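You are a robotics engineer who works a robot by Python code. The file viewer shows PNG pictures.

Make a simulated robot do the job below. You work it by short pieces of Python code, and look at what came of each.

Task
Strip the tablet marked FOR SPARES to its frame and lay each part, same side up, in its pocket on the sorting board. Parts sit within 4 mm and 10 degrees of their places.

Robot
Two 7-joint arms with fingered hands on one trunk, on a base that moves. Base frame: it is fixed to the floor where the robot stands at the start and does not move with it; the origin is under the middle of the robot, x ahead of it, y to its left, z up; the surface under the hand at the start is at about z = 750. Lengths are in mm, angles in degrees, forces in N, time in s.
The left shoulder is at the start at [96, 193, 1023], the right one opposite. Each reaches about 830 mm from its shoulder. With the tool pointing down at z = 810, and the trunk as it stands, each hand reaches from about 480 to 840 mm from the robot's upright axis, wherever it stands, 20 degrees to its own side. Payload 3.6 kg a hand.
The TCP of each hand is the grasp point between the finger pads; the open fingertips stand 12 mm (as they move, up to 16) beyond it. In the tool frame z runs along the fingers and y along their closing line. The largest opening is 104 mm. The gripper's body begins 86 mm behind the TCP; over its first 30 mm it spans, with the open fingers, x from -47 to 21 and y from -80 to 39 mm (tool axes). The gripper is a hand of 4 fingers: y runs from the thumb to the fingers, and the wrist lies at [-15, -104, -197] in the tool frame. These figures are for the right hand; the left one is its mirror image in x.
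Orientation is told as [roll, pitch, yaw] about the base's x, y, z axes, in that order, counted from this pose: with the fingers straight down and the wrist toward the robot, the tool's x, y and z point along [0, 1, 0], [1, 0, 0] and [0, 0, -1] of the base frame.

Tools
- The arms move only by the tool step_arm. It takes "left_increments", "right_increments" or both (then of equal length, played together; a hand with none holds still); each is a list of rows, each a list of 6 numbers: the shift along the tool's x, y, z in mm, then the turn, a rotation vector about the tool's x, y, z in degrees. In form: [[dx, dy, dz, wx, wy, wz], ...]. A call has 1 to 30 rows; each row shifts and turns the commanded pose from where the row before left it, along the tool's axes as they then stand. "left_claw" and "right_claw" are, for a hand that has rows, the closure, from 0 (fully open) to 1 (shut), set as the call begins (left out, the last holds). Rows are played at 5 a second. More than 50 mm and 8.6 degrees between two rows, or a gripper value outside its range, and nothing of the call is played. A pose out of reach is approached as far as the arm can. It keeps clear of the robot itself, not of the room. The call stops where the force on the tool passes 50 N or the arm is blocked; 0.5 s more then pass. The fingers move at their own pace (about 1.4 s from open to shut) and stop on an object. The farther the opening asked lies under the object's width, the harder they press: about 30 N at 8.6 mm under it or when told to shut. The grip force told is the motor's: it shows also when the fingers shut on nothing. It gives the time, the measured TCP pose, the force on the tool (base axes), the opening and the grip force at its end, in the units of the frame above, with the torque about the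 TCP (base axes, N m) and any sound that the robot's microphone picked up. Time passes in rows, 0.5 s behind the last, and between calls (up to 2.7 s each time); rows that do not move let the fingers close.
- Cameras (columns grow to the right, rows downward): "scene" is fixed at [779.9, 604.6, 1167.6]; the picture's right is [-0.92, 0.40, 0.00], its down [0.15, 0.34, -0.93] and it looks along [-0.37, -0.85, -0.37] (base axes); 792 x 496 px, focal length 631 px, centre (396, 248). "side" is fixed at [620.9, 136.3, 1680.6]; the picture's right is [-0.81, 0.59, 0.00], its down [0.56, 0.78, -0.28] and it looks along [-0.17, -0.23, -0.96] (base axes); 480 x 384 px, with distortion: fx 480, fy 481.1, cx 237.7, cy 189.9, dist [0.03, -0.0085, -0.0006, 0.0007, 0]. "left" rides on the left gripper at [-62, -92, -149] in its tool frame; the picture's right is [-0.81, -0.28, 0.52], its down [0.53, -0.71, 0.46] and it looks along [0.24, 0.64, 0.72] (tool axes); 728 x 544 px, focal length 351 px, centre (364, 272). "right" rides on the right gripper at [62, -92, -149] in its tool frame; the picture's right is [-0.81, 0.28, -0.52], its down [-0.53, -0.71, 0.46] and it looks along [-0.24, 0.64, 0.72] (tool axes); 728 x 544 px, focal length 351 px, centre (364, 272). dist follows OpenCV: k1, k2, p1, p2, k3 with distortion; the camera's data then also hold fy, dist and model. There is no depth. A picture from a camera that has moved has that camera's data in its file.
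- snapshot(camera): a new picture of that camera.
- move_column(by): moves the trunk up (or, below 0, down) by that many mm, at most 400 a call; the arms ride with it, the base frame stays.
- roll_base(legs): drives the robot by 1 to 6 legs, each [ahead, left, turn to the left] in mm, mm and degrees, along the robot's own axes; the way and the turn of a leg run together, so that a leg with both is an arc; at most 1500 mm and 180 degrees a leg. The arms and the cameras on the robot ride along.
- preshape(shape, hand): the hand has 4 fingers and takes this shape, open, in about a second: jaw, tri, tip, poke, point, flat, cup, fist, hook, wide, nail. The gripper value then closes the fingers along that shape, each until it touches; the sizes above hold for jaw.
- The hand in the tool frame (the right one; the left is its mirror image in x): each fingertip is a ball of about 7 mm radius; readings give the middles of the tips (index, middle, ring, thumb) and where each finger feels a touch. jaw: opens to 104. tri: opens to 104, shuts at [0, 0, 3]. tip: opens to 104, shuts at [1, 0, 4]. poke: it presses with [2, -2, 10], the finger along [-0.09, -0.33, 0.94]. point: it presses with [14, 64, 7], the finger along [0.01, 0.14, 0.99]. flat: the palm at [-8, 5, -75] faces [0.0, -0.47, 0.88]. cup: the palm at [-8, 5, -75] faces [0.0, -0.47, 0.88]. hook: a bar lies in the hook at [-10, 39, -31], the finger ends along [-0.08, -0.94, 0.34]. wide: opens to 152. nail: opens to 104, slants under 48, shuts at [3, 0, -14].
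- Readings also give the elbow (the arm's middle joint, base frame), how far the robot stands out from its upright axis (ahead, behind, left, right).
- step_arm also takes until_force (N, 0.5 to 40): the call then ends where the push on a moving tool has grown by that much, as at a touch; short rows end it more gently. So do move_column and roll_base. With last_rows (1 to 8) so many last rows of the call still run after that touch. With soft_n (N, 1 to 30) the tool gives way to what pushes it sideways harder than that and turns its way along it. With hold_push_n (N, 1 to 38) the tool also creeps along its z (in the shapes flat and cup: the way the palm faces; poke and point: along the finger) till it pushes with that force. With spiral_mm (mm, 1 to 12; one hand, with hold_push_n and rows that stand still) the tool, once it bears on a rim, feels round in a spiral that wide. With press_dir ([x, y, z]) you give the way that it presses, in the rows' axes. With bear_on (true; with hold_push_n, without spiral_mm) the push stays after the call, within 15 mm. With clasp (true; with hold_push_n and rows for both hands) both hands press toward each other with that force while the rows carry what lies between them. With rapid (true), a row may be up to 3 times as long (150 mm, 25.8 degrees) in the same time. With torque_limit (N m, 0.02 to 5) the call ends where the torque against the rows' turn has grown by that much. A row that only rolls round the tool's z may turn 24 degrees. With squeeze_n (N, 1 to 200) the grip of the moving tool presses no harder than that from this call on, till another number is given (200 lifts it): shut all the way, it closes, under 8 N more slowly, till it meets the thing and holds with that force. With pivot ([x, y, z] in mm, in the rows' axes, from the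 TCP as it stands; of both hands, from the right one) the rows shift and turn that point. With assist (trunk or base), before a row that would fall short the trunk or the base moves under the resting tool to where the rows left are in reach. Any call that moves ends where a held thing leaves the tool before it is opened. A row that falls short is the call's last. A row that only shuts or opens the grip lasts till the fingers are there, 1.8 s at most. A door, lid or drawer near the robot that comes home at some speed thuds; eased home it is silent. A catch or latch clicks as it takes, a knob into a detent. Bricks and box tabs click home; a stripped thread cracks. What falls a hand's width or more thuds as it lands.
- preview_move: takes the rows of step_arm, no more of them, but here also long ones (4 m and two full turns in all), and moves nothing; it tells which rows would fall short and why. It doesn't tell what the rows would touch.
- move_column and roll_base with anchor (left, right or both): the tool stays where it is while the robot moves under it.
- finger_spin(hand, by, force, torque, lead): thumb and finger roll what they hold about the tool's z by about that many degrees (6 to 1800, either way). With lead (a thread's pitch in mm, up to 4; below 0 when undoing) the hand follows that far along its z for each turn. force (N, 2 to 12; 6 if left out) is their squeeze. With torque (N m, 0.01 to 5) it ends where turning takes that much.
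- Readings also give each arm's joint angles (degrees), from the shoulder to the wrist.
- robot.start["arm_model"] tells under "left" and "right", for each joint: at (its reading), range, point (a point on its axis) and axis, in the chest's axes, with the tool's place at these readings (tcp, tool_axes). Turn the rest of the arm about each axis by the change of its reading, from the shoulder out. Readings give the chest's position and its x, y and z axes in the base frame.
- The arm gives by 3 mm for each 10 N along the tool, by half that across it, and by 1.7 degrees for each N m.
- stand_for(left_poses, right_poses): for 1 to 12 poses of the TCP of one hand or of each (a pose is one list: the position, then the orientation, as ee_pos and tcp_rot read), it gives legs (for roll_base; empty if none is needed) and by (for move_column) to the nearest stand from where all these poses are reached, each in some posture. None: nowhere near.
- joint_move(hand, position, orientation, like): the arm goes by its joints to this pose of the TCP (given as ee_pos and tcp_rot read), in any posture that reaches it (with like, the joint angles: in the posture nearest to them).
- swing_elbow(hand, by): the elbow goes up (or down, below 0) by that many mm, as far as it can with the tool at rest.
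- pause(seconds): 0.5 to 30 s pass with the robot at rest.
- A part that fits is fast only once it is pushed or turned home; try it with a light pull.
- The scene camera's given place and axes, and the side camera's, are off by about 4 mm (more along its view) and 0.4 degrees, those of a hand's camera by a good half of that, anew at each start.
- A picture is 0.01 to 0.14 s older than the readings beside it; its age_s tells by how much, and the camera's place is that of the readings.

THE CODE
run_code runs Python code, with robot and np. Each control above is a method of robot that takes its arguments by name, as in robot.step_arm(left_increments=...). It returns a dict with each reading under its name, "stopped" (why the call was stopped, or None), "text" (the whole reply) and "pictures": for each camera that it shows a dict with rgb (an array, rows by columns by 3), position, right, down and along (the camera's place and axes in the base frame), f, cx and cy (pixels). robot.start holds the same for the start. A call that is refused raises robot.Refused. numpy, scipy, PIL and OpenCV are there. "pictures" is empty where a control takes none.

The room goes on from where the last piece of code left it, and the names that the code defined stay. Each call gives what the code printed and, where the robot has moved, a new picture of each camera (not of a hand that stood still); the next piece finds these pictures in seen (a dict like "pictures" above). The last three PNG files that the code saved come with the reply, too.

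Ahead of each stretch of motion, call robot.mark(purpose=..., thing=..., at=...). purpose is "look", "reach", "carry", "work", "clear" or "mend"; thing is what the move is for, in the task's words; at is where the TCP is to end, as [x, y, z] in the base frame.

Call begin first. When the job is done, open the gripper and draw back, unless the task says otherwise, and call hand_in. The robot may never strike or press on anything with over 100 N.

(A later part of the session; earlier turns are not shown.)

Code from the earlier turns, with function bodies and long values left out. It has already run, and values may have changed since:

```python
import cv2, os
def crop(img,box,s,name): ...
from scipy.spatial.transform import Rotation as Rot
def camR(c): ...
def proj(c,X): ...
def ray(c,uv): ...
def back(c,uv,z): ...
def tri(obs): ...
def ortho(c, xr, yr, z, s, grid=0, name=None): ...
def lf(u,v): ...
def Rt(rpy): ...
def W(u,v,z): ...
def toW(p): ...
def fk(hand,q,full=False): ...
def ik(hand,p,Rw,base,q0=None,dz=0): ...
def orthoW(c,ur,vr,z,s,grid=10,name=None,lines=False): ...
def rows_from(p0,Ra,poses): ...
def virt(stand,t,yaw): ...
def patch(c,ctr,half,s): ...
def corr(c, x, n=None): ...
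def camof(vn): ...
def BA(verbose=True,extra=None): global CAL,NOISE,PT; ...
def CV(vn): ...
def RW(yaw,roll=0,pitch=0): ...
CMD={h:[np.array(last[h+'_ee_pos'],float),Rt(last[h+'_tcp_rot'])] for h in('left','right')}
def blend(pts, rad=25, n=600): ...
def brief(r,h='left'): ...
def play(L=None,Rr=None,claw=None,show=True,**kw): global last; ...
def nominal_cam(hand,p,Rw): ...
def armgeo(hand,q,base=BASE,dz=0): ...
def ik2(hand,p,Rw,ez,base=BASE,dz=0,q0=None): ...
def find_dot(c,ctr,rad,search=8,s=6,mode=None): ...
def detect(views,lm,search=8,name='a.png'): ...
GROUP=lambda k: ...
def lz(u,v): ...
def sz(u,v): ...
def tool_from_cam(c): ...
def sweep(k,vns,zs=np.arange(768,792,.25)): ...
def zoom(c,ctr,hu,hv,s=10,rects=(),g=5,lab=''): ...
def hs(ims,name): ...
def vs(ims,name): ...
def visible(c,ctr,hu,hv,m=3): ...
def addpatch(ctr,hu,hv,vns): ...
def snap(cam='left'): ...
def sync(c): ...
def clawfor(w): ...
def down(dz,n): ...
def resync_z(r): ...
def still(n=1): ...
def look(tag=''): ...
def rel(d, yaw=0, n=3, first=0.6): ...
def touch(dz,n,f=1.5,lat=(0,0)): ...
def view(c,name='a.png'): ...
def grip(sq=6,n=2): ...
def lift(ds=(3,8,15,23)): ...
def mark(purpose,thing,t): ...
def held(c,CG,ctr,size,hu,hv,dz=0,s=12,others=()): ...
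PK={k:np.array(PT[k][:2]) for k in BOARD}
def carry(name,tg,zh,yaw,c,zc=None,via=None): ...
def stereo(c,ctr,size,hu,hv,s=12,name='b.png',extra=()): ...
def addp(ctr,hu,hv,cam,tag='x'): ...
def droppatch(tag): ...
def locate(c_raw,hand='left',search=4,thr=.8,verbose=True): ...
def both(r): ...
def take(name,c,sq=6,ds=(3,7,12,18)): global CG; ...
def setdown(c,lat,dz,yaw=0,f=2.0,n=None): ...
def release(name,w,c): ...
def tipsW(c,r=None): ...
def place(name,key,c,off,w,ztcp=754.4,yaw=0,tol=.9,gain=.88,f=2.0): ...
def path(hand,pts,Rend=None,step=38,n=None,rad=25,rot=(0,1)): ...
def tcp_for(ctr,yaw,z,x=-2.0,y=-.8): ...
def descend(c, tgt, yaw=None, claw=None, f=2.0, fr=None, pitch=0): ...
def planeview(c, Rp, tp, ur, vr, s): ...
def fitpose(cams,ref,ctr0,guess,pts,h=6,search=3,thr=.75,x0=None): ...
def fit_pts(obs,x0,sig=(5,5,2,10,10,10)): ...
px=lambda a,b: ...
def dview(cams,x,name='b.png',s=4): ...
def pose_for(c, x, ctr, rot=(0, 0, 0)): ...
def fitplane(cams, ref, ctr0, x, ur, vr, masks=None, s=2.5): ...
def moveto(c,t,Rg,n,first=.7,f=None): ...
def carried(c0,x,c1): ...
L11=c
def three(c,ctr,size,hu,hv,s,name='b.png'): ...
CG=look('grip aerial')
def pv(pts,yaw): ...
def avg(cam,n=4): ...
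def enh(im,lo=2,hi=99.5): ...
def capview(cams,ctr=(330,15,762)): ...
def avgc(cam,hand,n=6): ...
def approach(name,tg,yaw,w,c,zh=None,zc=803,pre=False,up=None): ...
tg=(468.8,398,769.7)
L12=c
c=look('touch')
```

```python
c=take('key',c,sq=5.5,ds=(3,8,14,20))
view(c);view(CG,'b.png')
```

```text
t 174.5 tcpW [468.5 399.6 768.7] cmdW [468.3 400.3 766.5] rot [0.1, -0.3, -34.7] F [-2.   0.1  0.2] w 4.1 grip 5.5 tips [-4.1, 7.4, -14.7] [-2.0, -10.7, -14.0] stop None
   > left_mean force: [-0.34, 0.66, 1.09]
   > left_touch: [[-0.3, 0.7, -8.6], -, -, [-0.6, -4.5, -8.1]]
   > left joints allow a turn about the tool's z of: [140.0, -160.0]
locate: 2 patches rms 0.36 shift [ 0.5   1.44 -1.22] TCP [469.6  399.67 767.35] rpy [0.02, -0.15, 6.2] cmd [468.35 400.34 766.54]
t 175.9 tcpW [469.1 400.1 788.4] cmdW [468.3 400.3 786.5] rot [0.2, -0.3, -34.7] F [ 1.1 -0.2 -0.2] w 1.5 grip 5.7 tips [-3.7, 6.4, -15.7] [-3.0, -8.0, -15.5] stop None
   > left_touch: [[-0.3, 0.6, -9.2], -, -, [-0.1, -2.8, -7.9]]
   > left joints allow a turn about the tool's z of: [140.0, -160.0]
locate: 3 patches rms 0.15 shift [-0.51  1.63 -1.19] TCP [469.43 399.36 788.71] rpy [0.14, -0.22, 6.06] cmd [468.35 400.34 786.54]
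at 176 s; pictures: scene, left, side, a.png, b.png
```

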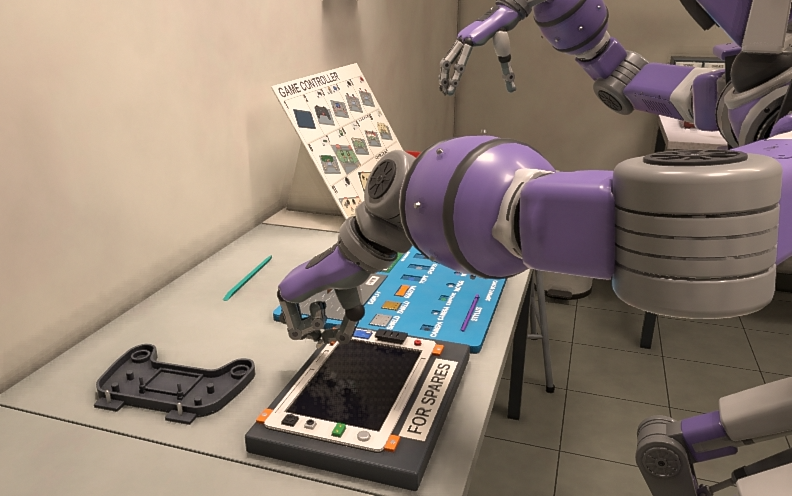

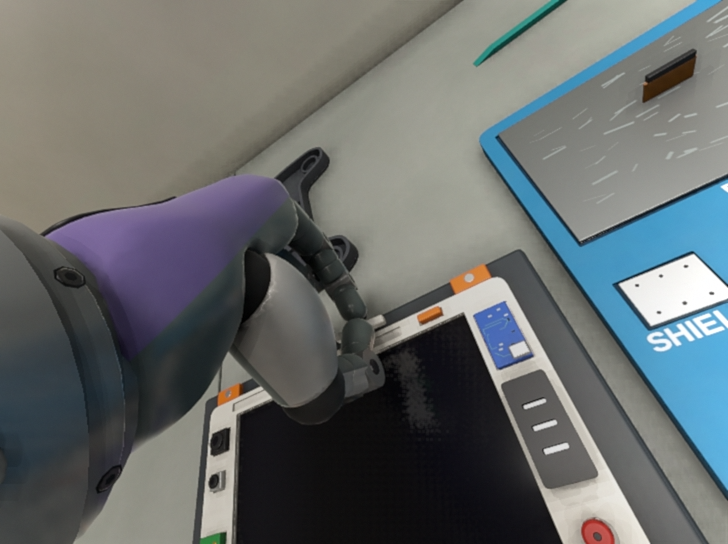

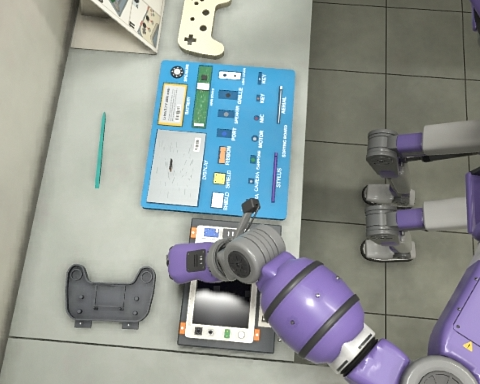

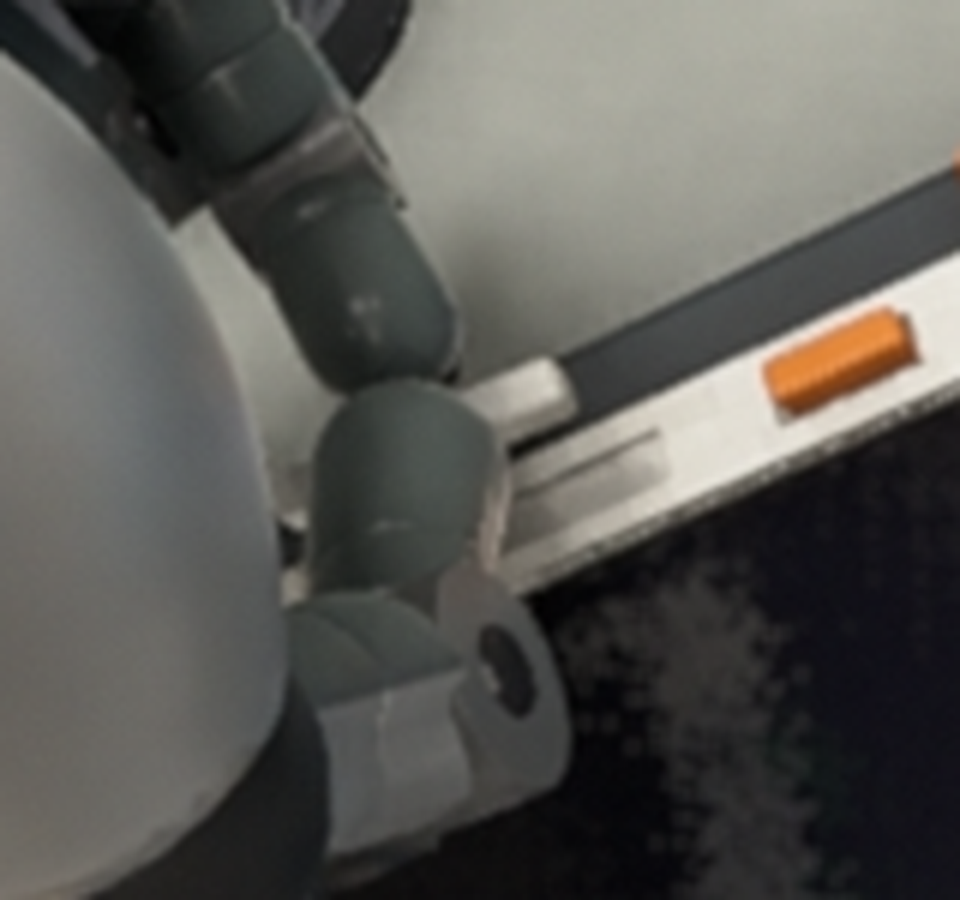

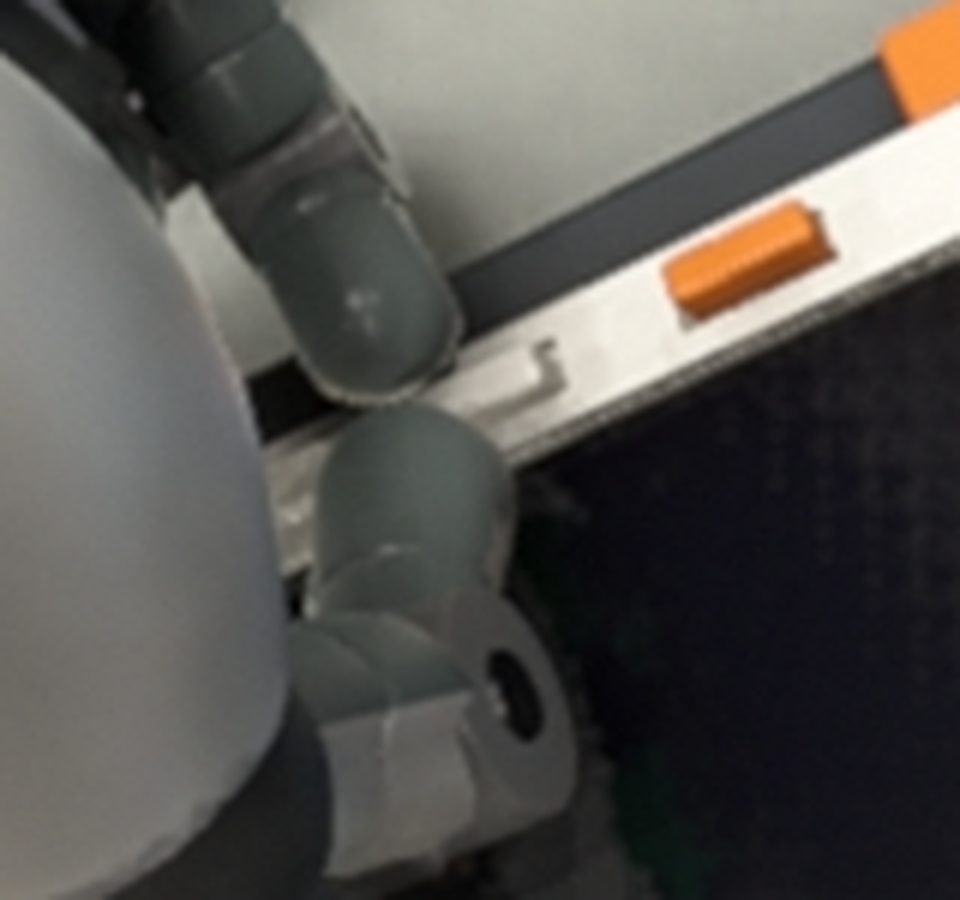

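```python
o=c['tcp']+[-1.3,-1.0,10.0]
sc=corr(snap('scene'),CAL['scene'])
hs([zoom(c,o,8,18,18,[(o[0],o[1],4,26)],g=2),zoom(sc,o,8,18,16,[(o[0],o[1],4,26)],g=2)][:1],'b.png')
print(o,((o[:2]+[0,-13]-toW(c['position'])[:2])/(c['position'][2]-o[2])).round(2))
t=pv([W(465,390,796),W(380,5,788),W(378.4,-5.2,770),W(378.4,-5.2,754)],6);print(t)
```

```text
[468.12502914 398.36109283 798.70759284] [0.63 0.42]
every row is in reach
at 176 s; pictures: scene, side, b.png
```

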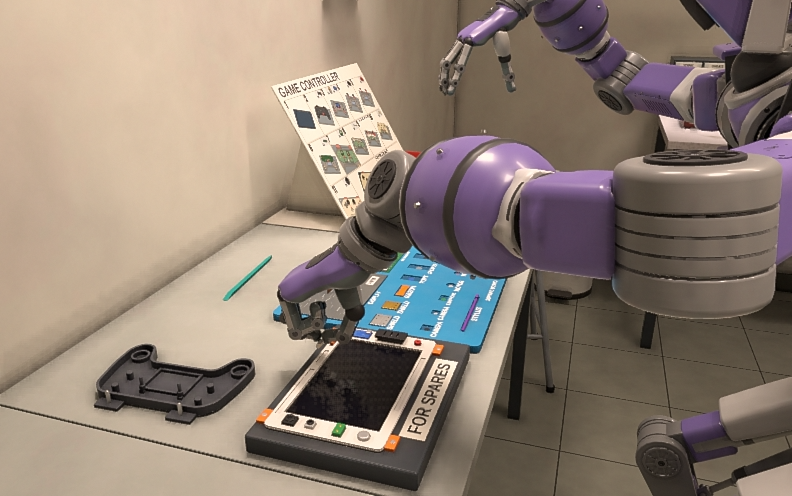

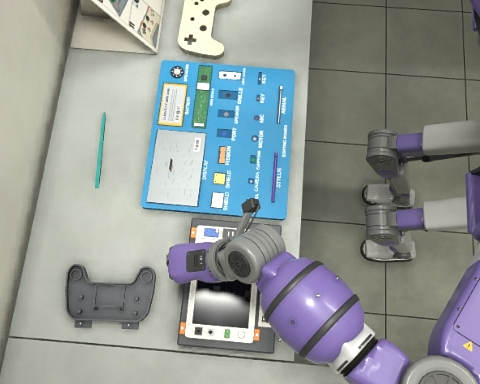

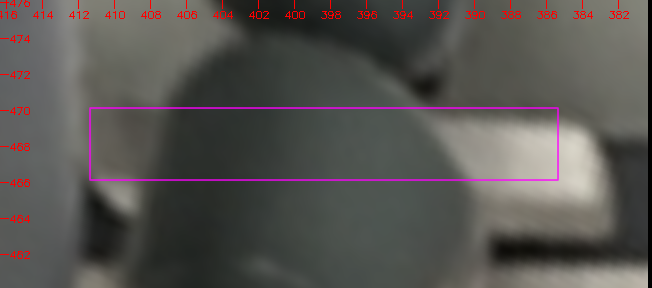

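```python
off=np.array([-1.4,-2.2,9.7]);tg=PK['key1']-off[:2]
c=carry('key',tg,759,6,c)
cr=stereo(c,c['tcp']+off,(4,26),9,20,16,extra=[]);view(c)
```

```text
t 179.6 tcpW [376.6  -3.7 759.9] cmdW [378.5  -4.  759. ] rot [0.1, 0.2, -35.1] F [ 0.1 -0.3 -0.7] w 0.7 grip 5.3 tips [-5.5, 4.5, -16.0] [-1.3, -8.9, -14.7] stop None
   > left_touch: [[-2.0, -0.9, -10.7], -, -, [-0.9, -3.8, -8.2]]
   > left joints allow a turn about the tool's z of: [190.0, -80.0]
locate: 11 patches rms 0.09 shift [-0.56  0.96 -0.67] TCP [377.12  -3.87 758.45] rpy [-0.01, 0.11, 5.82] cmd [378.51  -4.02 759.  ]
slopes L [0.62 0.5 ] R [0.22 0.39] ctr [375.72  -6.07 768.15]
at 180 s; pictures: scene, left, side, b.png, a.png
```

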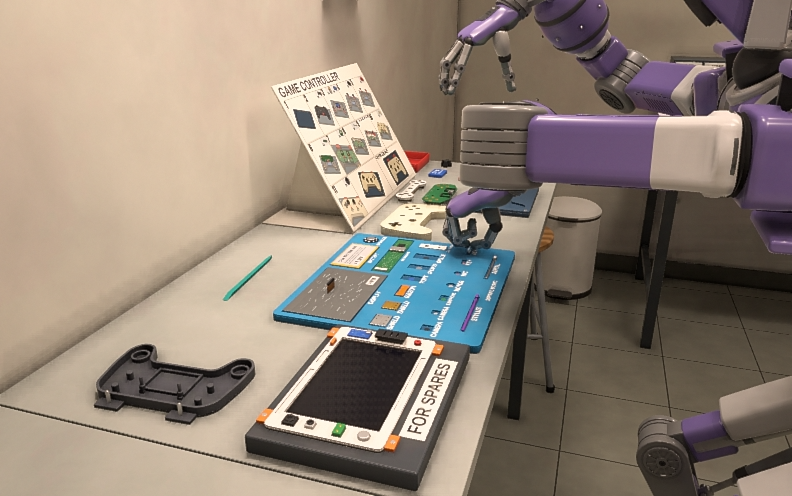

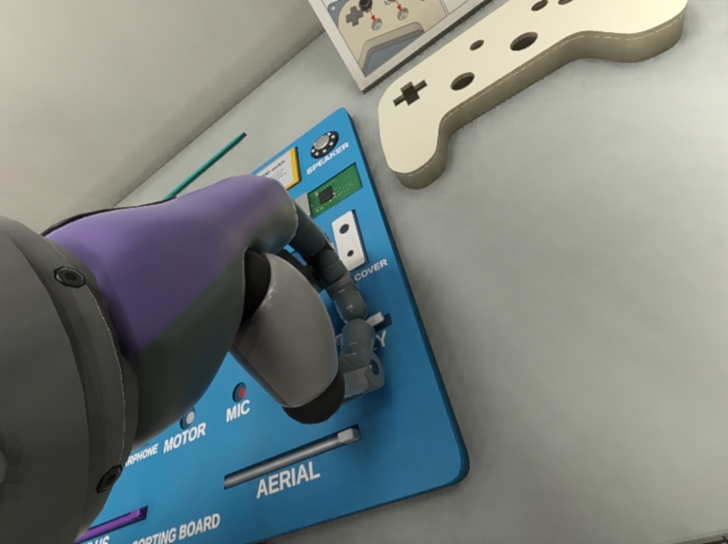

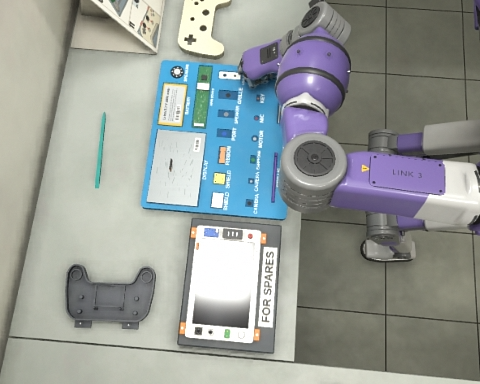

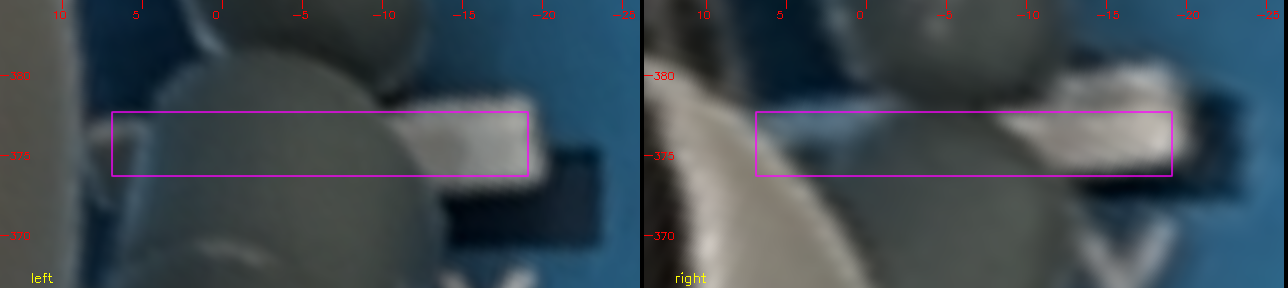

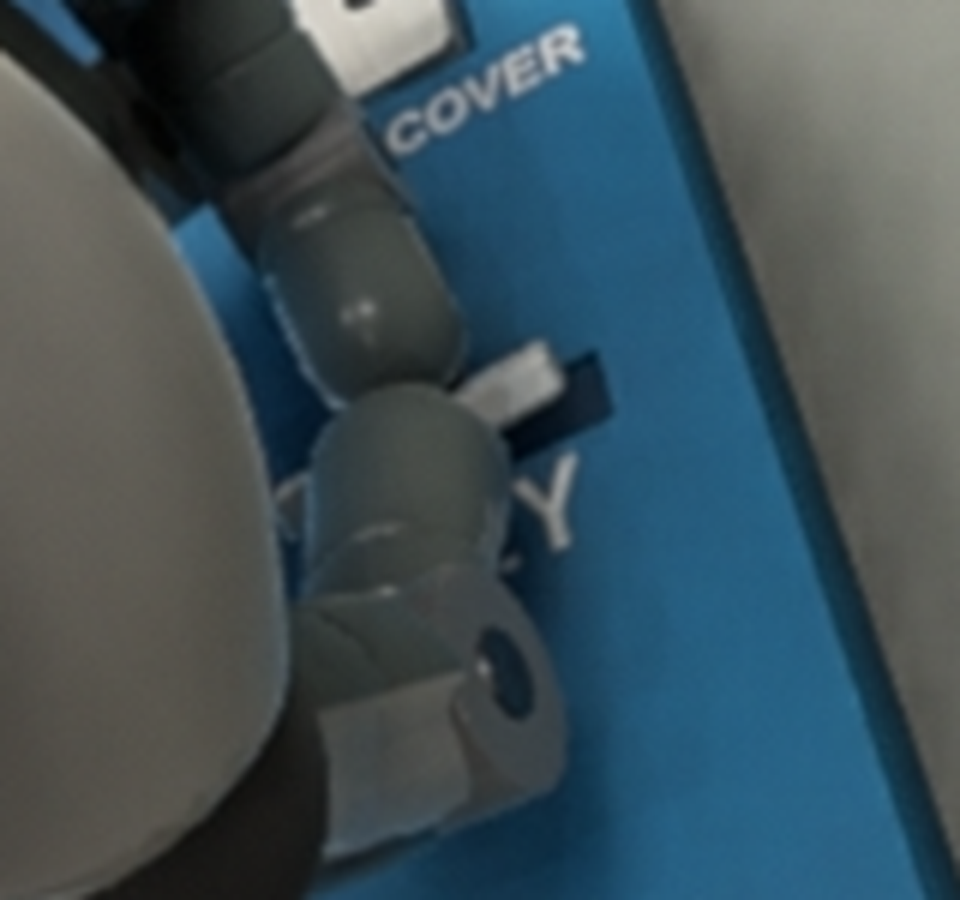

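```python
def capview(cams,ctr,rect,hu=7,hv=10,s=30):
    ims=[]
    for n,x in cams:
        y=dict(x);px=proj(x,W(*ctr)).round().astype(int);sub=x['rgb'][px[1]-10:px[1]+10,px[0]-10:px[0]+10]
        a,b=np.percentile(sub,2),sub.max()+5;y['rgb']=np.clip((x['rgb'].astype(float)-a)/(b-a)*255,0,255).astype(np.uint8)
        ims.append(zoom(y,ctr,hu,hv,s,[rect],lab=n,g=1))
    return ims
c3=locate(seen['left'])
ims=capview([('left',c),('right',cr),('left later',c3)],(377,-15,766),(377.1,-6.2,6.4,28.4))+capview([('right +v',cr)],(377,3,766),(377.1,-6.2,6.4,28.4))
vs([hs(ims[:2],None),hs(ims[2:],None)],'b.png')
# key size at rest, from three earlier views
hs(capview([('L11',L11),('L12',L12)],(468,366.5,779.8),(468.2,366.5,4,13)),'a.png')
print([((np.array([468,366.5])-toW(x['position'])[:2])/(x['position'][2]-779.8)).round(2) for x in (L11,L12)])
```

```text
locate: 11 patches rms 0.09 shift [-0.56  0.96 -0.67] TCP [377.12  -3.87 758.45] rpy [-0.01, 0.11, 5.82] cmd [378.51  -4.02 759.  ]
[array([1.38, 0.08]), array([0.58, 0.28])]
at 180 s; pictures: b.png, a.png
```

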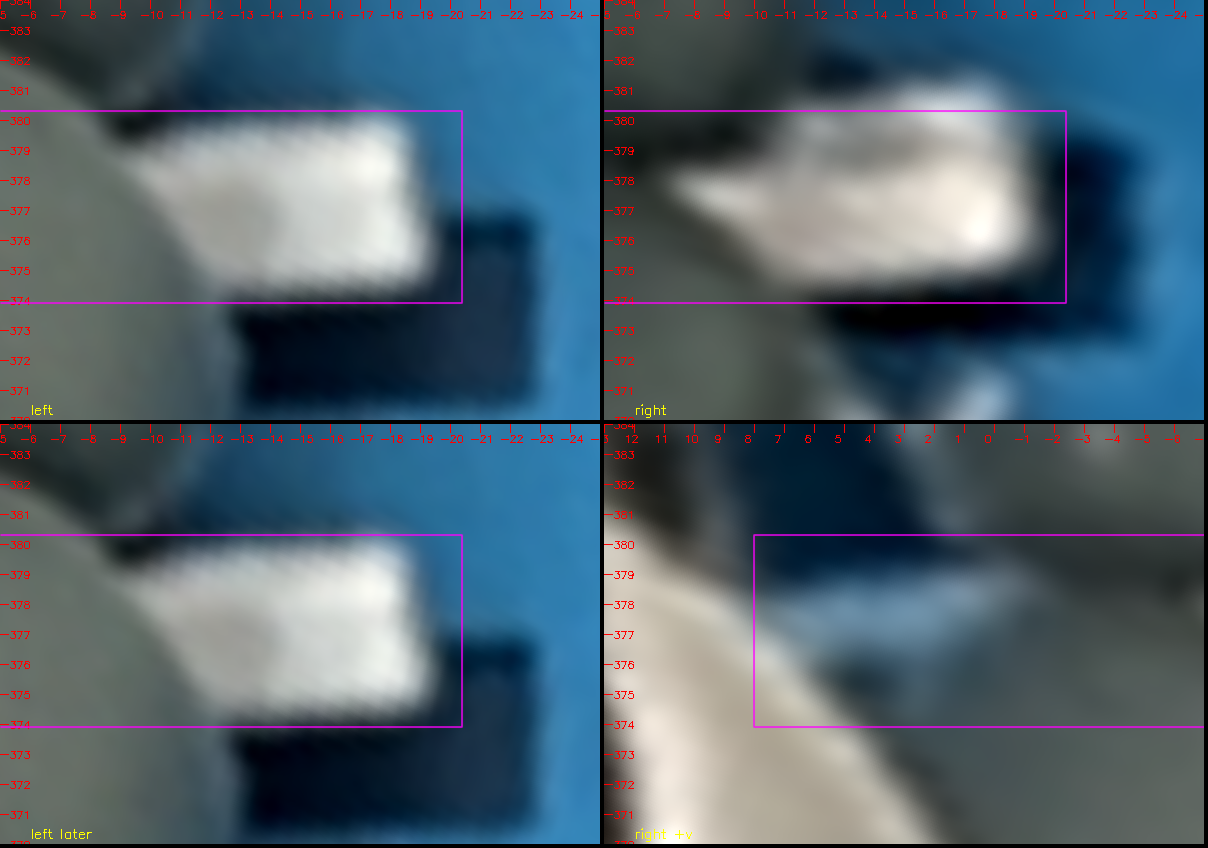

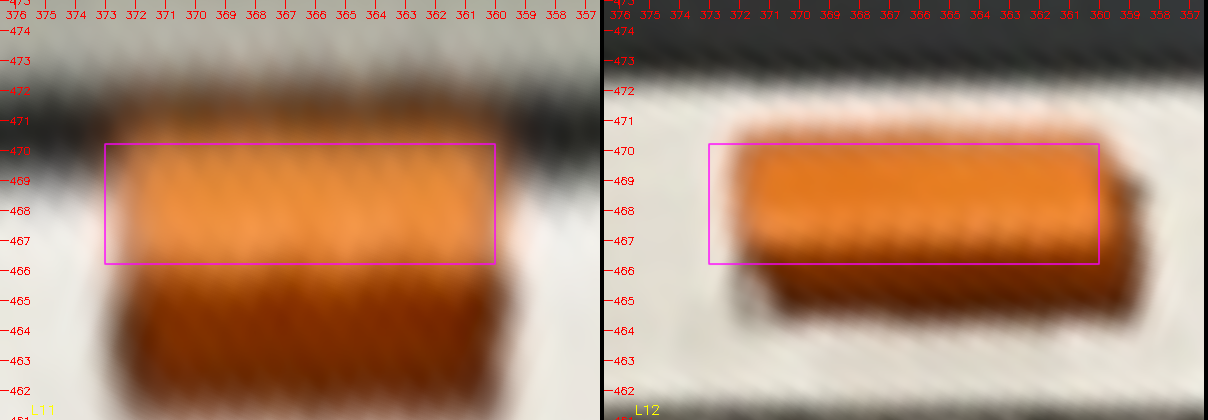

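```python
U_=W(1,0,0)-W(0,0,0);V_=W(0,1,0)-W(0,0,0)
def about(c,K,K2,yaw=0,pitch=0,roll=0,n=5):
    # turn the hand about the held point K (W frame) while that point goes to K2
    p,Rw=CMD['left'];k=p+W(*(np.array(K)-c['tcp']))
    Rt=Rot.from_rotvec(V_*np.radians(pitch))*Rot.from_rotvec(U_*np.radians(roll))*Rot.from_euler('z',yaw,degrees=True)
    out=[]
    for i in range(1,n+1):
        t=i/n;t=.5*t+.5*(3*t*t-2*t**3);Ri=Rot.from_rotvec(Rt.as_rotvec()*t).as_matrix()
        out.append((k+t*W(*(np.array(K2)-np.array(K)))+Ri@(p-k),Ri@Rw))
    return out
K=np.array([376.9,-5.8,765.4]);Kt=c['R'].T@W(*(K-c['tcp']));print(Kt)
L=about(c,K,(376.5,-6.2,765.6),yaw=-7,pitch=20,roll=-4,n=5)
t=robot.preview_move(left_increments=rows_from(*CMD['left'],L))['text'].split('\n')[0];print(t)
if 'every row' in t:
    mark('carry','key',toW(L[-1][0]))
    r=play(L,until_force=4);c=look('tilt key');cr=locate(snap('right'),'right',verbose=False)
    K=c['tcp']+toW(c['R']@Kt);print('K',K.round(2),[((K[:2]-[0,11]-toW(x['position'])[:2])/(x['position'][2]-K[2])).round(2) for x in (c,cr)])
    ims=capview([('left',c),('right',cr)],(377,-15,764),(377.1,-6.2,6.4,28.4))+capview([('left +v',c),('right +v',cr)],(377,3,764),(377.1,-6.2,6.4,28.4))
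    vs([hs(ims[:2],None),hs(ims[2:],None)],'b.png');view(c)
```

```text
[-1.8989286  -0.43056277 -6.94720851]
every row is in reach
t 181.1 tcpW [375.   -5.2 759.7] cmdW [375.9  -4.9 759.4] rot [-4.6, 20.1, -42.1] F [ 0.2 -0.2  0.3] w 0.7 grip 5.5 tips [-5.5, 4.5, -16.0] [-1.3, -8.9, -14.7] stop None
   > left_touch: [[-2.0, -0.7, -10.6], -, -, [-1.3, -4.3, -7.9]]
   > left joints allow a turn about the tool's z of: [130.0, -70.0]
locate: 11 patches rms 0.11 shift [-1.2   0.72 -0.56] TCP [376.09  -5.13 759.51] rpy [-4.67, 20.03, -1.24] cmd [375.9   -4.95 759.35]
K [378.08  -6.5  766.31] [array([0.24, 0.21]), array([0.22, 0.36])]
at 181 s; pictures: scene, left, side, b.png, a.png
```

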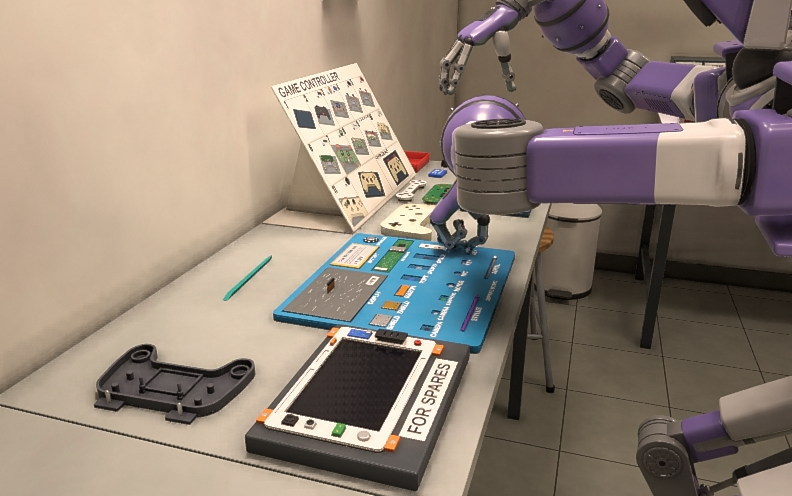

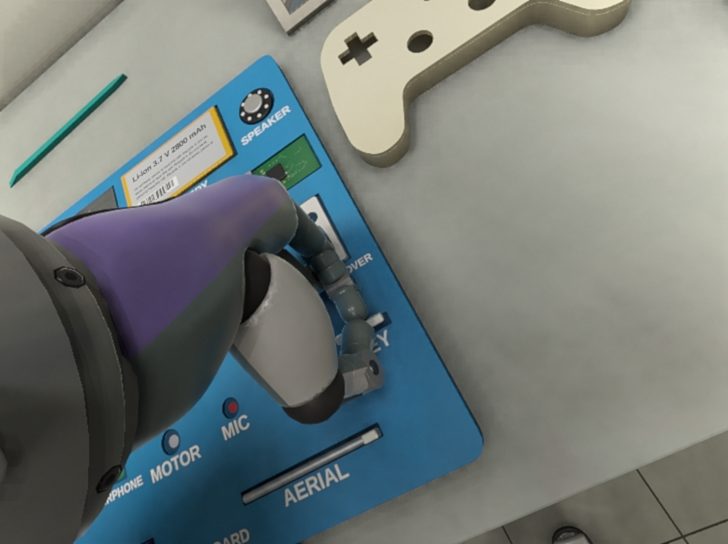

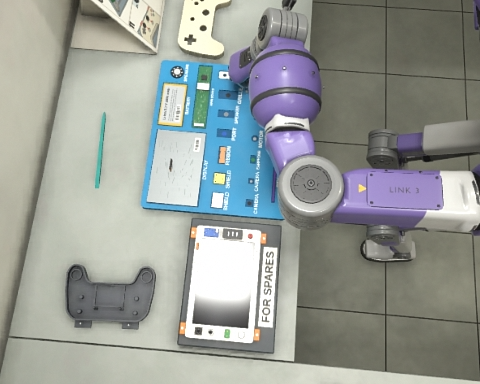

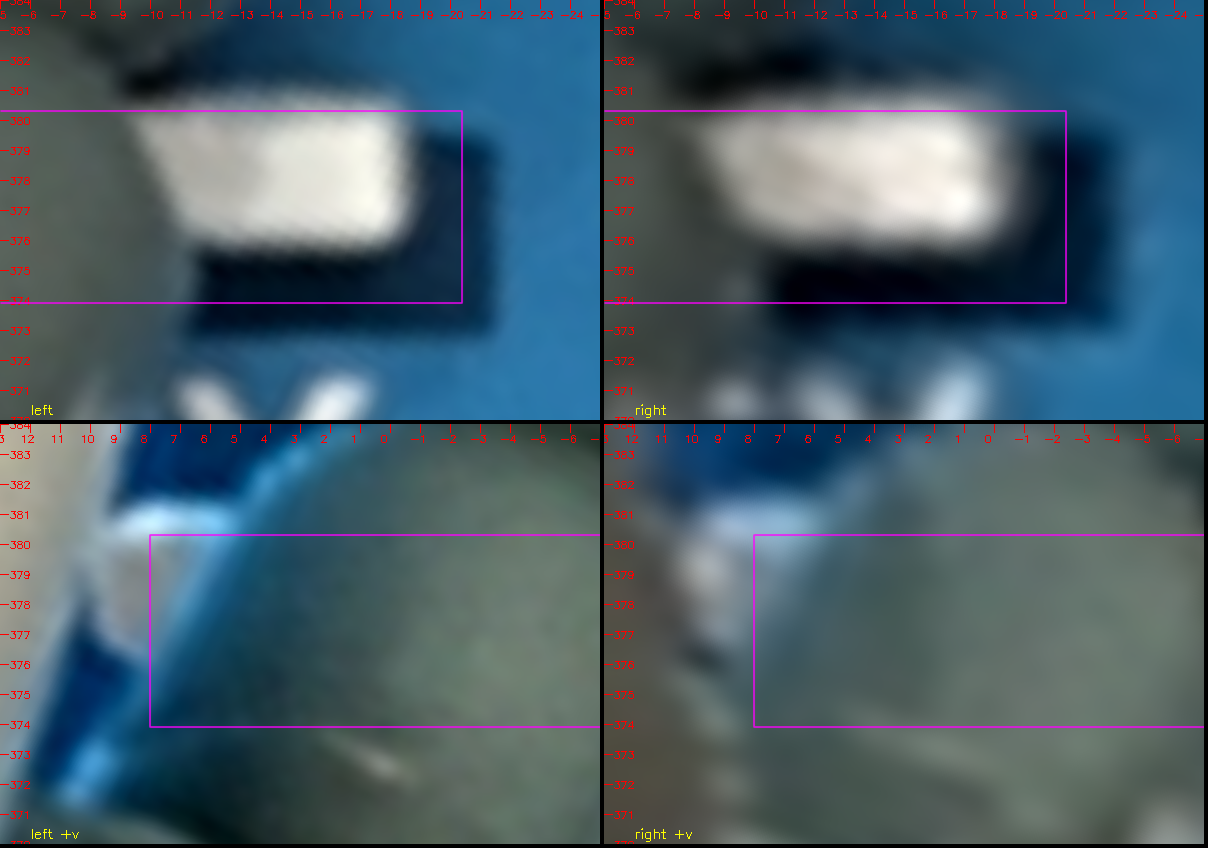

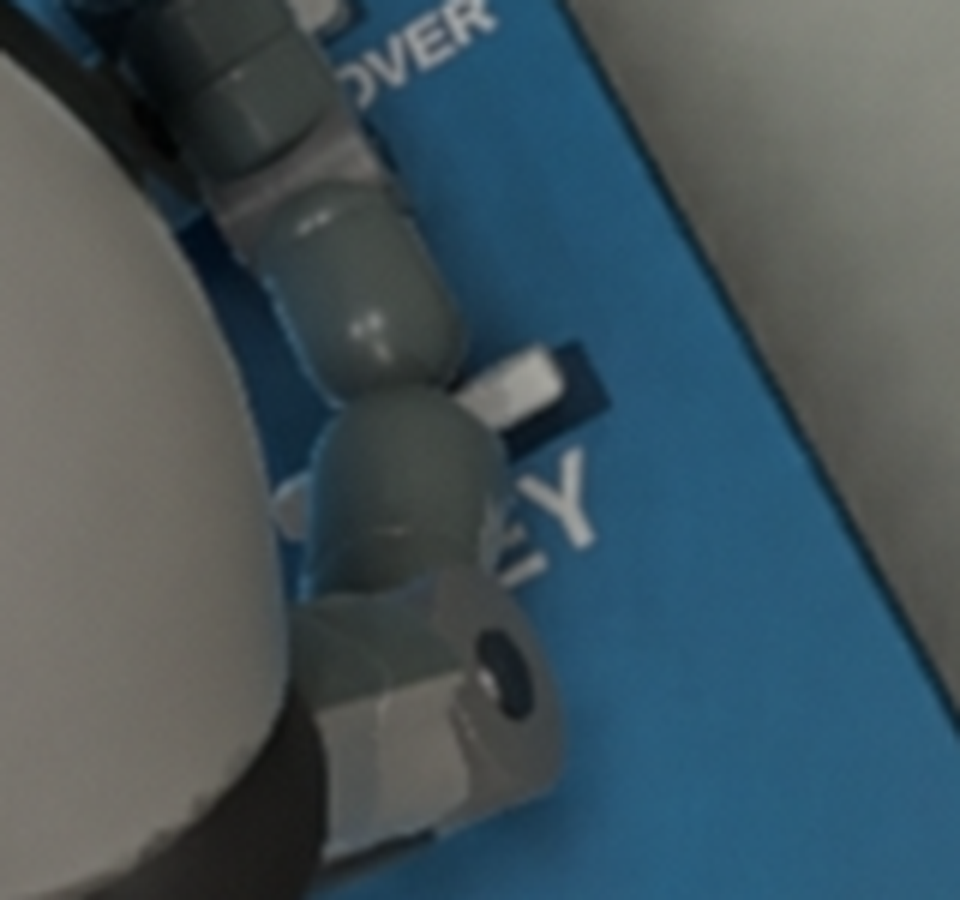

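```python
mark('carry','key',c['tcp']+[-1.5,-.3,-2.4])
c=setdown(c,(-1.5,-.3),2.6,yaw=.8,f=2.5,n=3);cr=locate(snap('right'),'right',verbose=False)
K=c['tcp']+toW(c['R']@Kt);print('K',K.round(2))
ims=capview([('left',c),('right',cr)],(377,-15,762.5),(377.1,-6.2,6.4,28.4))+capview([('left +v',c),('right +v',cr)],(377,3,762.5),(377.1,-6.2,6.4,28.4))
vs([hs(ims[:2],None),hs(ims[2:],None)],'b.png')
```

```text
t 182.2 tcpW [374.2  -6.5 761. ] cmdW [374.4  -5.2 756.8] rot [-4.1, 20.2, -41.1] F [-0.1 -1.3  2. ] w 0.0 grip 6.0 tips [-4.2, 6.5, -13.5] [-1.7, -7.7, -15.0] stop stopped in row 3 (left hand): the force on the tool changed by as much as was asked; the commanded pose now lies on the row's line, as far along as the tool got
   > left_touch: [[-0.3, 1.3, -7.6], -, -, [1.9, -3.3, -7.7]]
   > left joints allow a turn about the tool's z of: [130.0, -70.0]
   > stopped in row 3 (left hand): the force on the tool changed by as much as was asked; the commanded pose now lies on the row's line, as far along as the tool got
locate: 12 patches rms 0.13 shift [-0.25  2.67 -0.46] TCP [374.56  -5.57 760.58] rpy [-4.15, 20.11, -0.04] cmd [374.4   -5.25 756.75]
K [376.59  -6.96 767.37]
at 182 s; pictures: scene, side, b.png
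```

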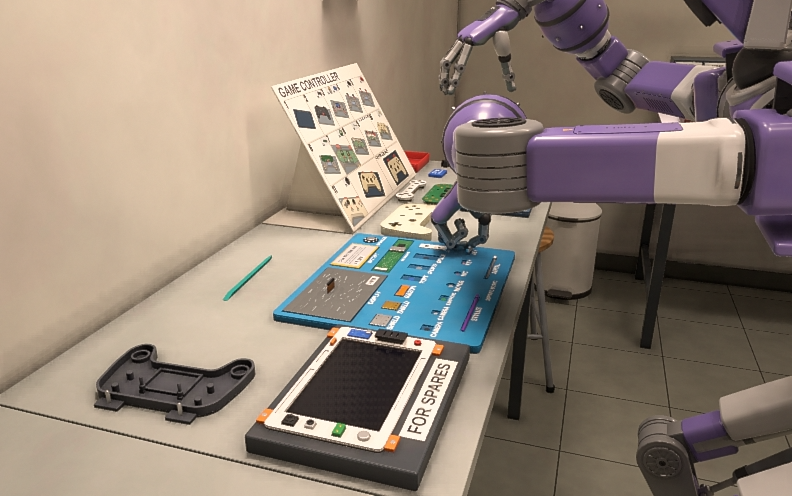

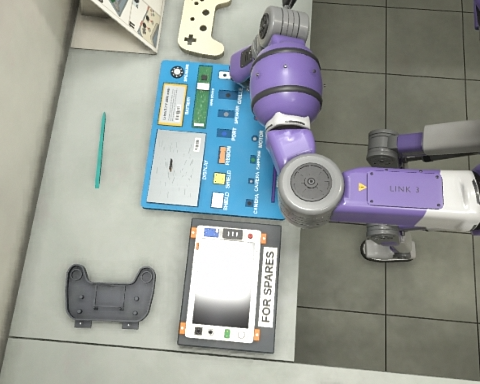

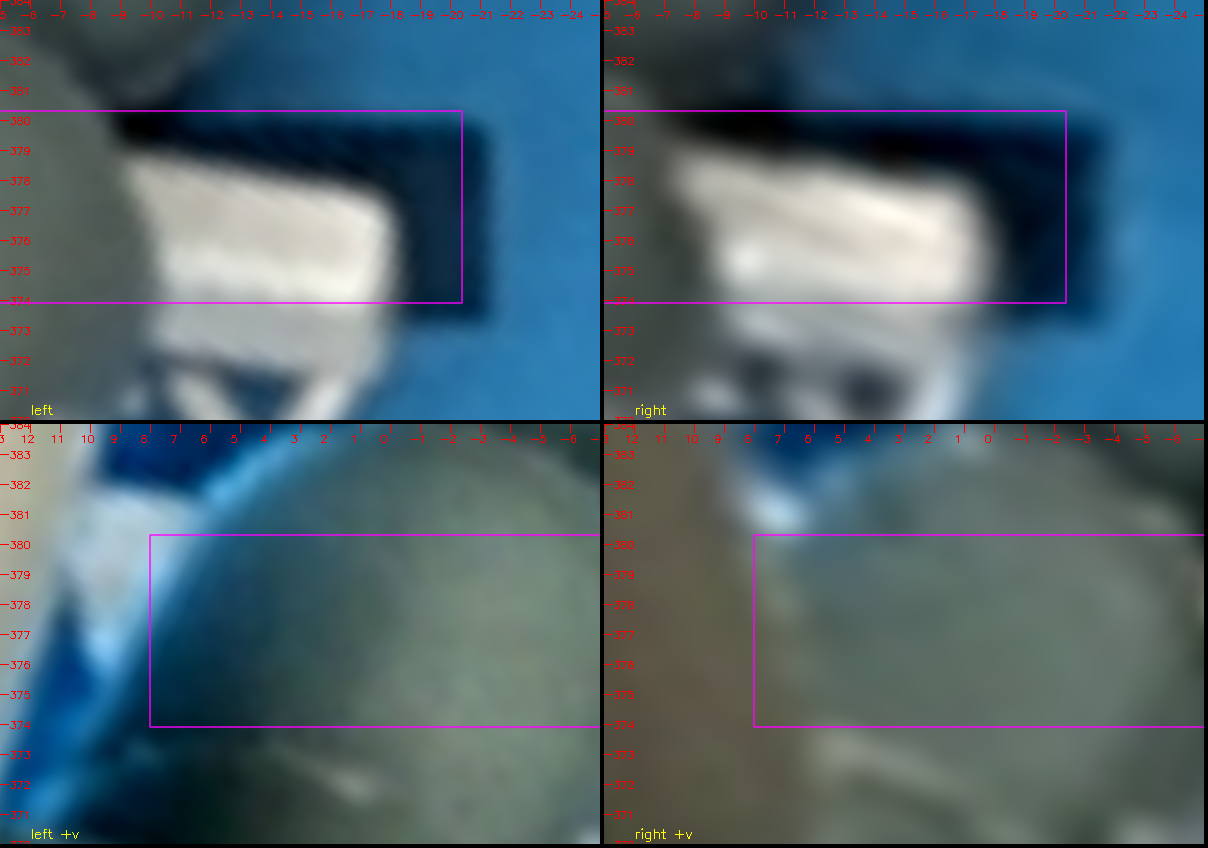

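```python
KC=c;KCr=cr
def prof(cam,p0,p1,half=6,ch=None,fit=True):
    # brightness across the line p0-p1 (W frame), from raw pixels; s is measured in the plane square to the view
    P0,P1=W(*p0),W(*p1);C=cam['position'];ax=(P1-P0);Ln=np.linalg.norm(ax);ax/=Ln
    vw=(P0+P1)/2-C;vw-=ax*(vw@ax);vw/=np.linalg.norm(vw);sx=np.cross(ax,vw)
    if sx@U_<0: sx=-sx
    q=proj(cam,np.array([P0,P1]));x0,y0=(q.min(0)-25).astype(int);x1,y1=(q.max(0)+25).astype(int)
    X,Y=np.meshgrid(np.arange(x0,x1),np.arange(y0,y1))
    # local affine map from (t,s) to pixels, refined by Newton steps
    ts=np.zeros((X.size,2));pix=np.c_[X.ravel(),Y.ravel()].astype(float)
    f=lambda ts:proj(cam,P0+ts[:,:1]*ax+ts[:,1:]*sx)
    J=np.array([f(np.array([[1.,0]]))[0]-f(np.array([[0.,0]]))[0],f(np.array([[0,1.]]))[0]-f(np.array([[0.,0]]))[0]]).T;Ji=np.linalg.inv(J)
    for _ in range(8): ts+=(pix-f(ts))@Ji.T
    im=cam['rgb'][Y.ravel(),X.ravel()].astype(float);I=im@[.3,.59,.11] if ch is None else im[:,ch]
    m=(ts[:,0]>0)&(ts[:,0]<Ln)&(abs(ts[:,1])<half);t,s,I=ts[m,0]-Ln/2,ts[m,1],I[m]
    k=0
    if fit:
        ks=np.linspace(-.12,.12,49);k=ks[np.argmin([np.sum(np.diff(I[np.argsort(s-k*t)])**2) for k in ks])]
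    return s-k*t,I,k,np.degrees(np.arctan2(vw@U_,-vw[2]))
def plot(items,name,w=1100,h=230,half=6):
    ims=[]
    for lab,(s,I,k,a) in items:
        im=np.full((h,w,3),255,np.uint8);X=lambda s:int((s+half)/(2*half)*w);Yv=lambda I_:int(h-15-I_/max(I.max(),1)*(h-30))
        for g in np.arange(-half,half+.1,.5): cv2.line(im,(X(g),0),(X(g),h),(200,200,200) if g%1 else (150,150,150),1)
        for g in range(-half,half+1): cv2.putText(im,str(g),(X(g)+2,h-3),0,.4,(0,0,0),1)
        for a_,b_ in zip(s,I): cv2.circle(im,(X(a_),Yv(b_)),2,(200,0,0),-1)
        cv2.putText(im,f'{lab} k={k:.3f} view={a:.1f} max={I.max():.0f}',(5,14),0,.5,(0,0,200),1);ims.append(im)
    vs(ims,name)
ca=avgc('left','left',4)
plot([('held now',prof(ca,(374.6,-12.3,766.5),(373.8,-17.6,766.5))),
      ('state A left',prof(c3,(377.9,-13,764.8),(378.4,-17.3,764.4))),
      ('key2 L12',prof(L12,(468.2,361.5,778),(468.2,371,778),half=8,fit=False)),
      ('key2 L11',prof(L11,(468.2,361.5,778),(468.2,371,778),half=8,fit=False))],'b.png',half=6)
view(ca)
```

```text
at 182 s; pictures: b.png, a.png
```

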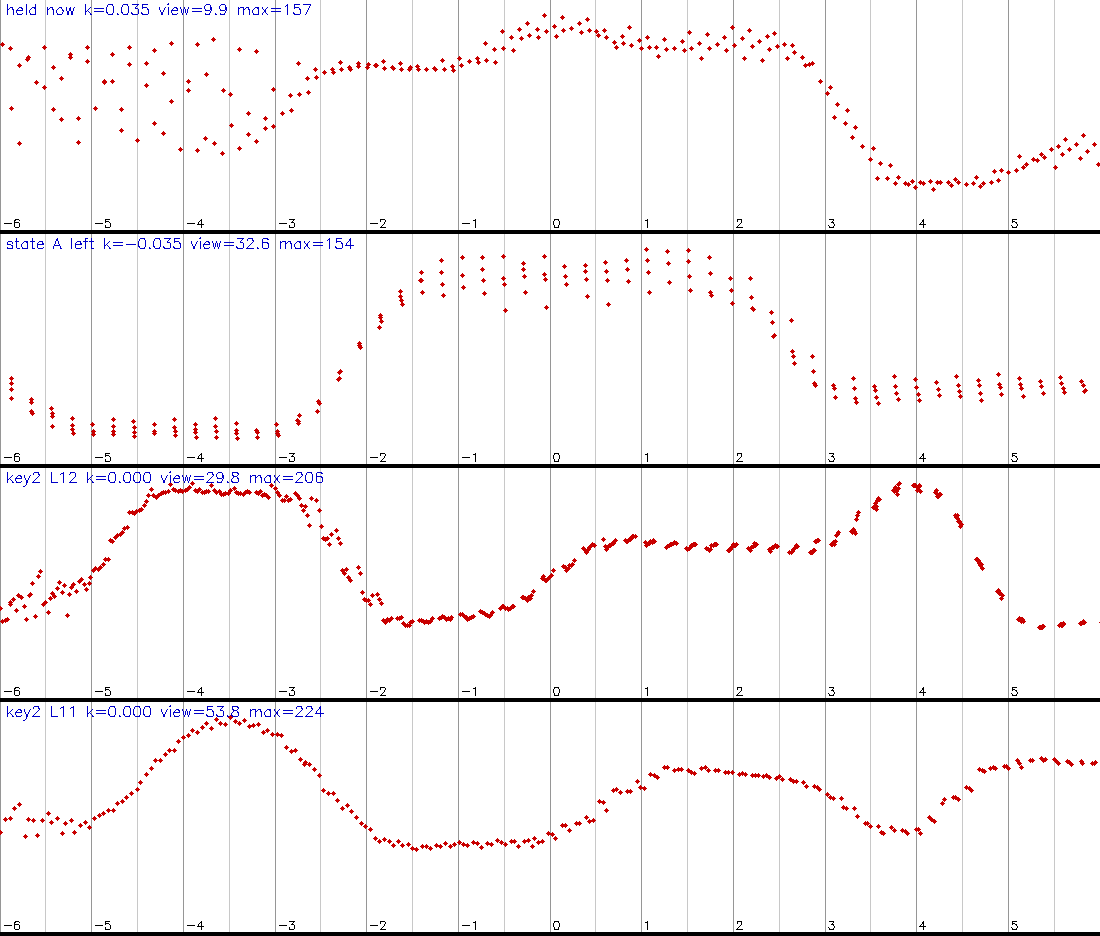

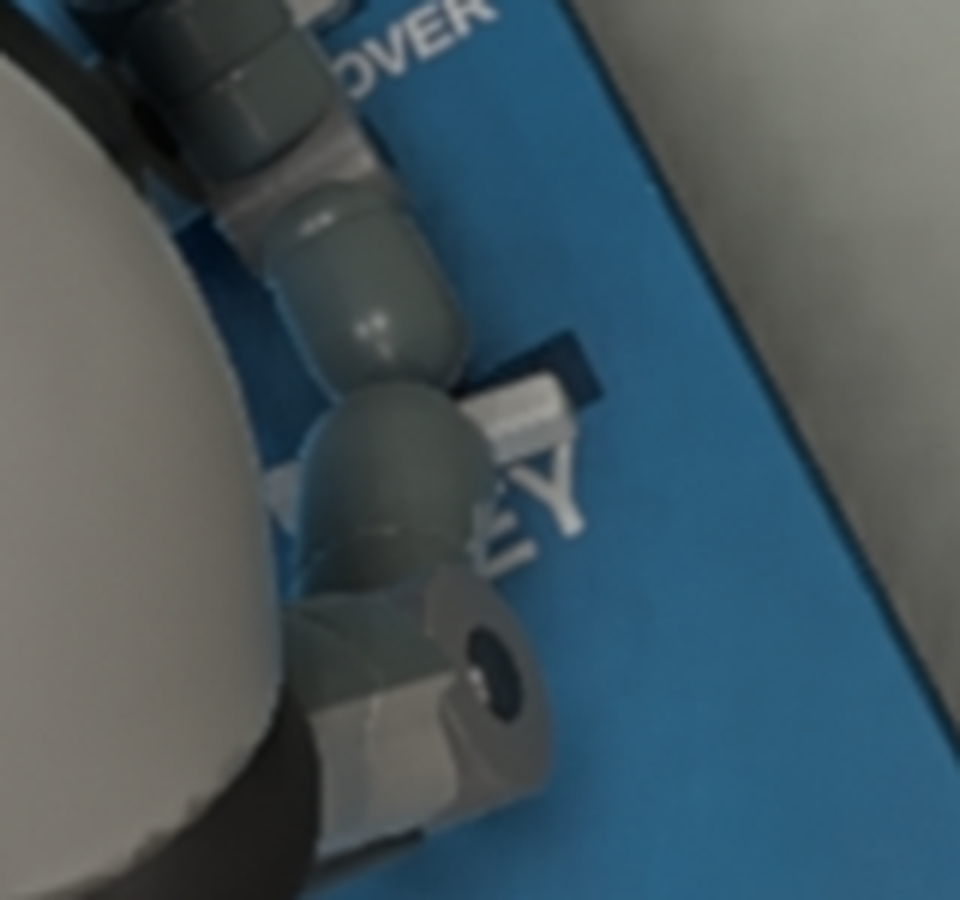

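```python
def sim2d(d,th,gap,mu,depth,tau,w=4.,h=4.6,Wp=6.4,T=.25,dt=1e-4):
    # vectorised; x from the near wall, z from the board's top; th = roll toward near (deg), ccw
    d,th,gap,mu,depth,tau=[np.array(a,float).ravel() for a in np.broadcast_arrays(d,th,gap,mu,depth,tau)]
    a=np.radians(th);x=d.copy();cs=np.array([[w/2,-h/2],[w/2,h/2],[-w/2,h/2],[-w/2,-h/2]]);k2=(w*w+h*h)/12
    def cont(x,z,a):
        ca,sa=np.cos(a),np.sin(a);out=[]
        for cx,cz in cs:
            rx,rz=ca*cx-sa*cz,sa*cx+ca*cz;px,pz=x+rx,z+rz
            inn=(px<0)&(pz<0);inf=(px>Wp)&(pz<0);pw=np.where(inn,-px,px-Wp);side=pw<-pz
            out.append((rx,rz,np.where(side,np.where(inn,1.,-1.),0.),np.where(side,0.,1.),np.where(inn|inf,np.minimum(pw,-pz),-1)))
            out.append((rx,rz,0*x,0*x+1,-depth-pz))
        for ex in (0,Wp):
            rx,rz=ex-x,-z;bx,bz=ca*rx+sa*rz,-sa*rx+ca*rz;p1,p2=w/2-abs(bx),h/2-abs(bz);s=p1<p2
            nx,nz=np.where(s,-np.sign(bx),0),np.where(s,0,-np.sign(bz))
            out.append((rx,rz,ca*nx-sa*nz,sa*nx+ca*nz,np.minimum(p1,p2)))
        return out
    z=0*x+5;done=np.zeros(len(x),bool)
    for _ in range(800):
        done|=np.max([o[4] for o in cont(x,z,a)],0)>0;z-=.01*(~done)
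    z=z+.01+gap;z0=z.copy();vx,vz,om=0*x,0*x,0*x
    for _ in range(int(T/dt)):
        fx,fz,tq=0*x,0*x-9810,0*x
        for rx,rz,nx,nz,pen in cont(x,z,a):
            ux,uz=vx-om*rz,vz+om*rx;vn=ux*nx+uz*nz;vt=-ux*nz+uz*nx
            fn=np.where(pen>0,np.maximum(0,pen/tau**2-2*vn/tau)*.5,0);ft=-np.clip(vt*1500,-mu*fn,mu*fn)
            gx,gz=fn*nx-ft*nz,fn*nz+ft*nx;fx+=gx;fz+=gz;tq+=rx*gz-rz*gx
        vx+=fx*dt;vz+=fz*dt;om+=tq/k2*dt;x+=vx*dt;z+=vz*dt;a+=om*dt
    return np.degrees(a),x,z,z0
ds=np.arange(-1,3.3,.3)
cases=[(th,gap,mu,dep,tau) for th,gap in ((88,0),(78,0),(78,.8),(67,.3),(67,1.5),(67,3),(57,4),(57,8)) for mu in (.4,.8) for dep in (2.3,2.8) for tau in (.001,.003)]
A=np.array([[d,*cse] for cse in cases for d in ds]);ang,xf,zf,z0=sim2d(*A.T)
ang=ang.reshape(len(cases),-1);zf=zf.reshape(len(cases),-1)
print('d      ',' '.join(f'{d:4.1f}' for d in ds))
for i in range(0,len(cases),8):
    ok=(abs(ang[i:i+8])<6)&(zf[i:i+8]<.3);top=(zf[i:i+8]>1.5)
    print(cases[i][:2],' '.join(f'{int(o)}/{int(t)} ' for o,t in zip(ok.sum(0),top.sum(0))))
```

```text
d       -1.0 -0.7 -0.4 -0.1  0.2  0.5  0.8  1.1  1.4  1.7  2.0  2.3  2.6  2.9  3.2
(88, 0) 0/8  0/8  0/8  4/4  8/0  8/0  8/0  8/0  8/0  3/0  0/0  0/0  0/0  0/0  0/0 
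(78, 0) 0/8  0/8  0/8  0/8  8/0  8/0  8/0  8/0  8/0  8/0  4/0  0/0  0/0  0/0  0/0 
(78, 0.8) 0/8  0/8  0/8  0/8  8/0  8/0  8/0  8/0  8/0  7/0  3/0  0/0  0/0  0/0  0/0 
(67, 0.3) 0/8  0/8  0/8  0/8  8/0  8/0  8/0  8/0  8/0  8/0  8/0  3/0  0/0  0/0  0/0 
(67, 1.5) 0/8  0/8  0/8  0/8  8/0  8/0  8/0  8/0  8/0  8/0  8/0  3/0  0/0  0/0  0/0 
(67, 3) 0/8  0/8  0/8  0/8  8/0  8/0  8/0  8/0  8/0  8/0  8/0  4/0  1/0  0/0  0/0 
(57, 4) 0/4  0/8  2/6  4/4  8/0  8/0  8/0  8/0  8/0  8/0  8/0  6/0  2/0  0/0  0/0 
(57, 8) 0/4  0/8  2/6  4/4  7/0  8/0  8/0  8/0  8/0  8/0  8/0  6/0  3/0  0/0  0/0
at 182 s; pictures: none, as the robot has not moved
```

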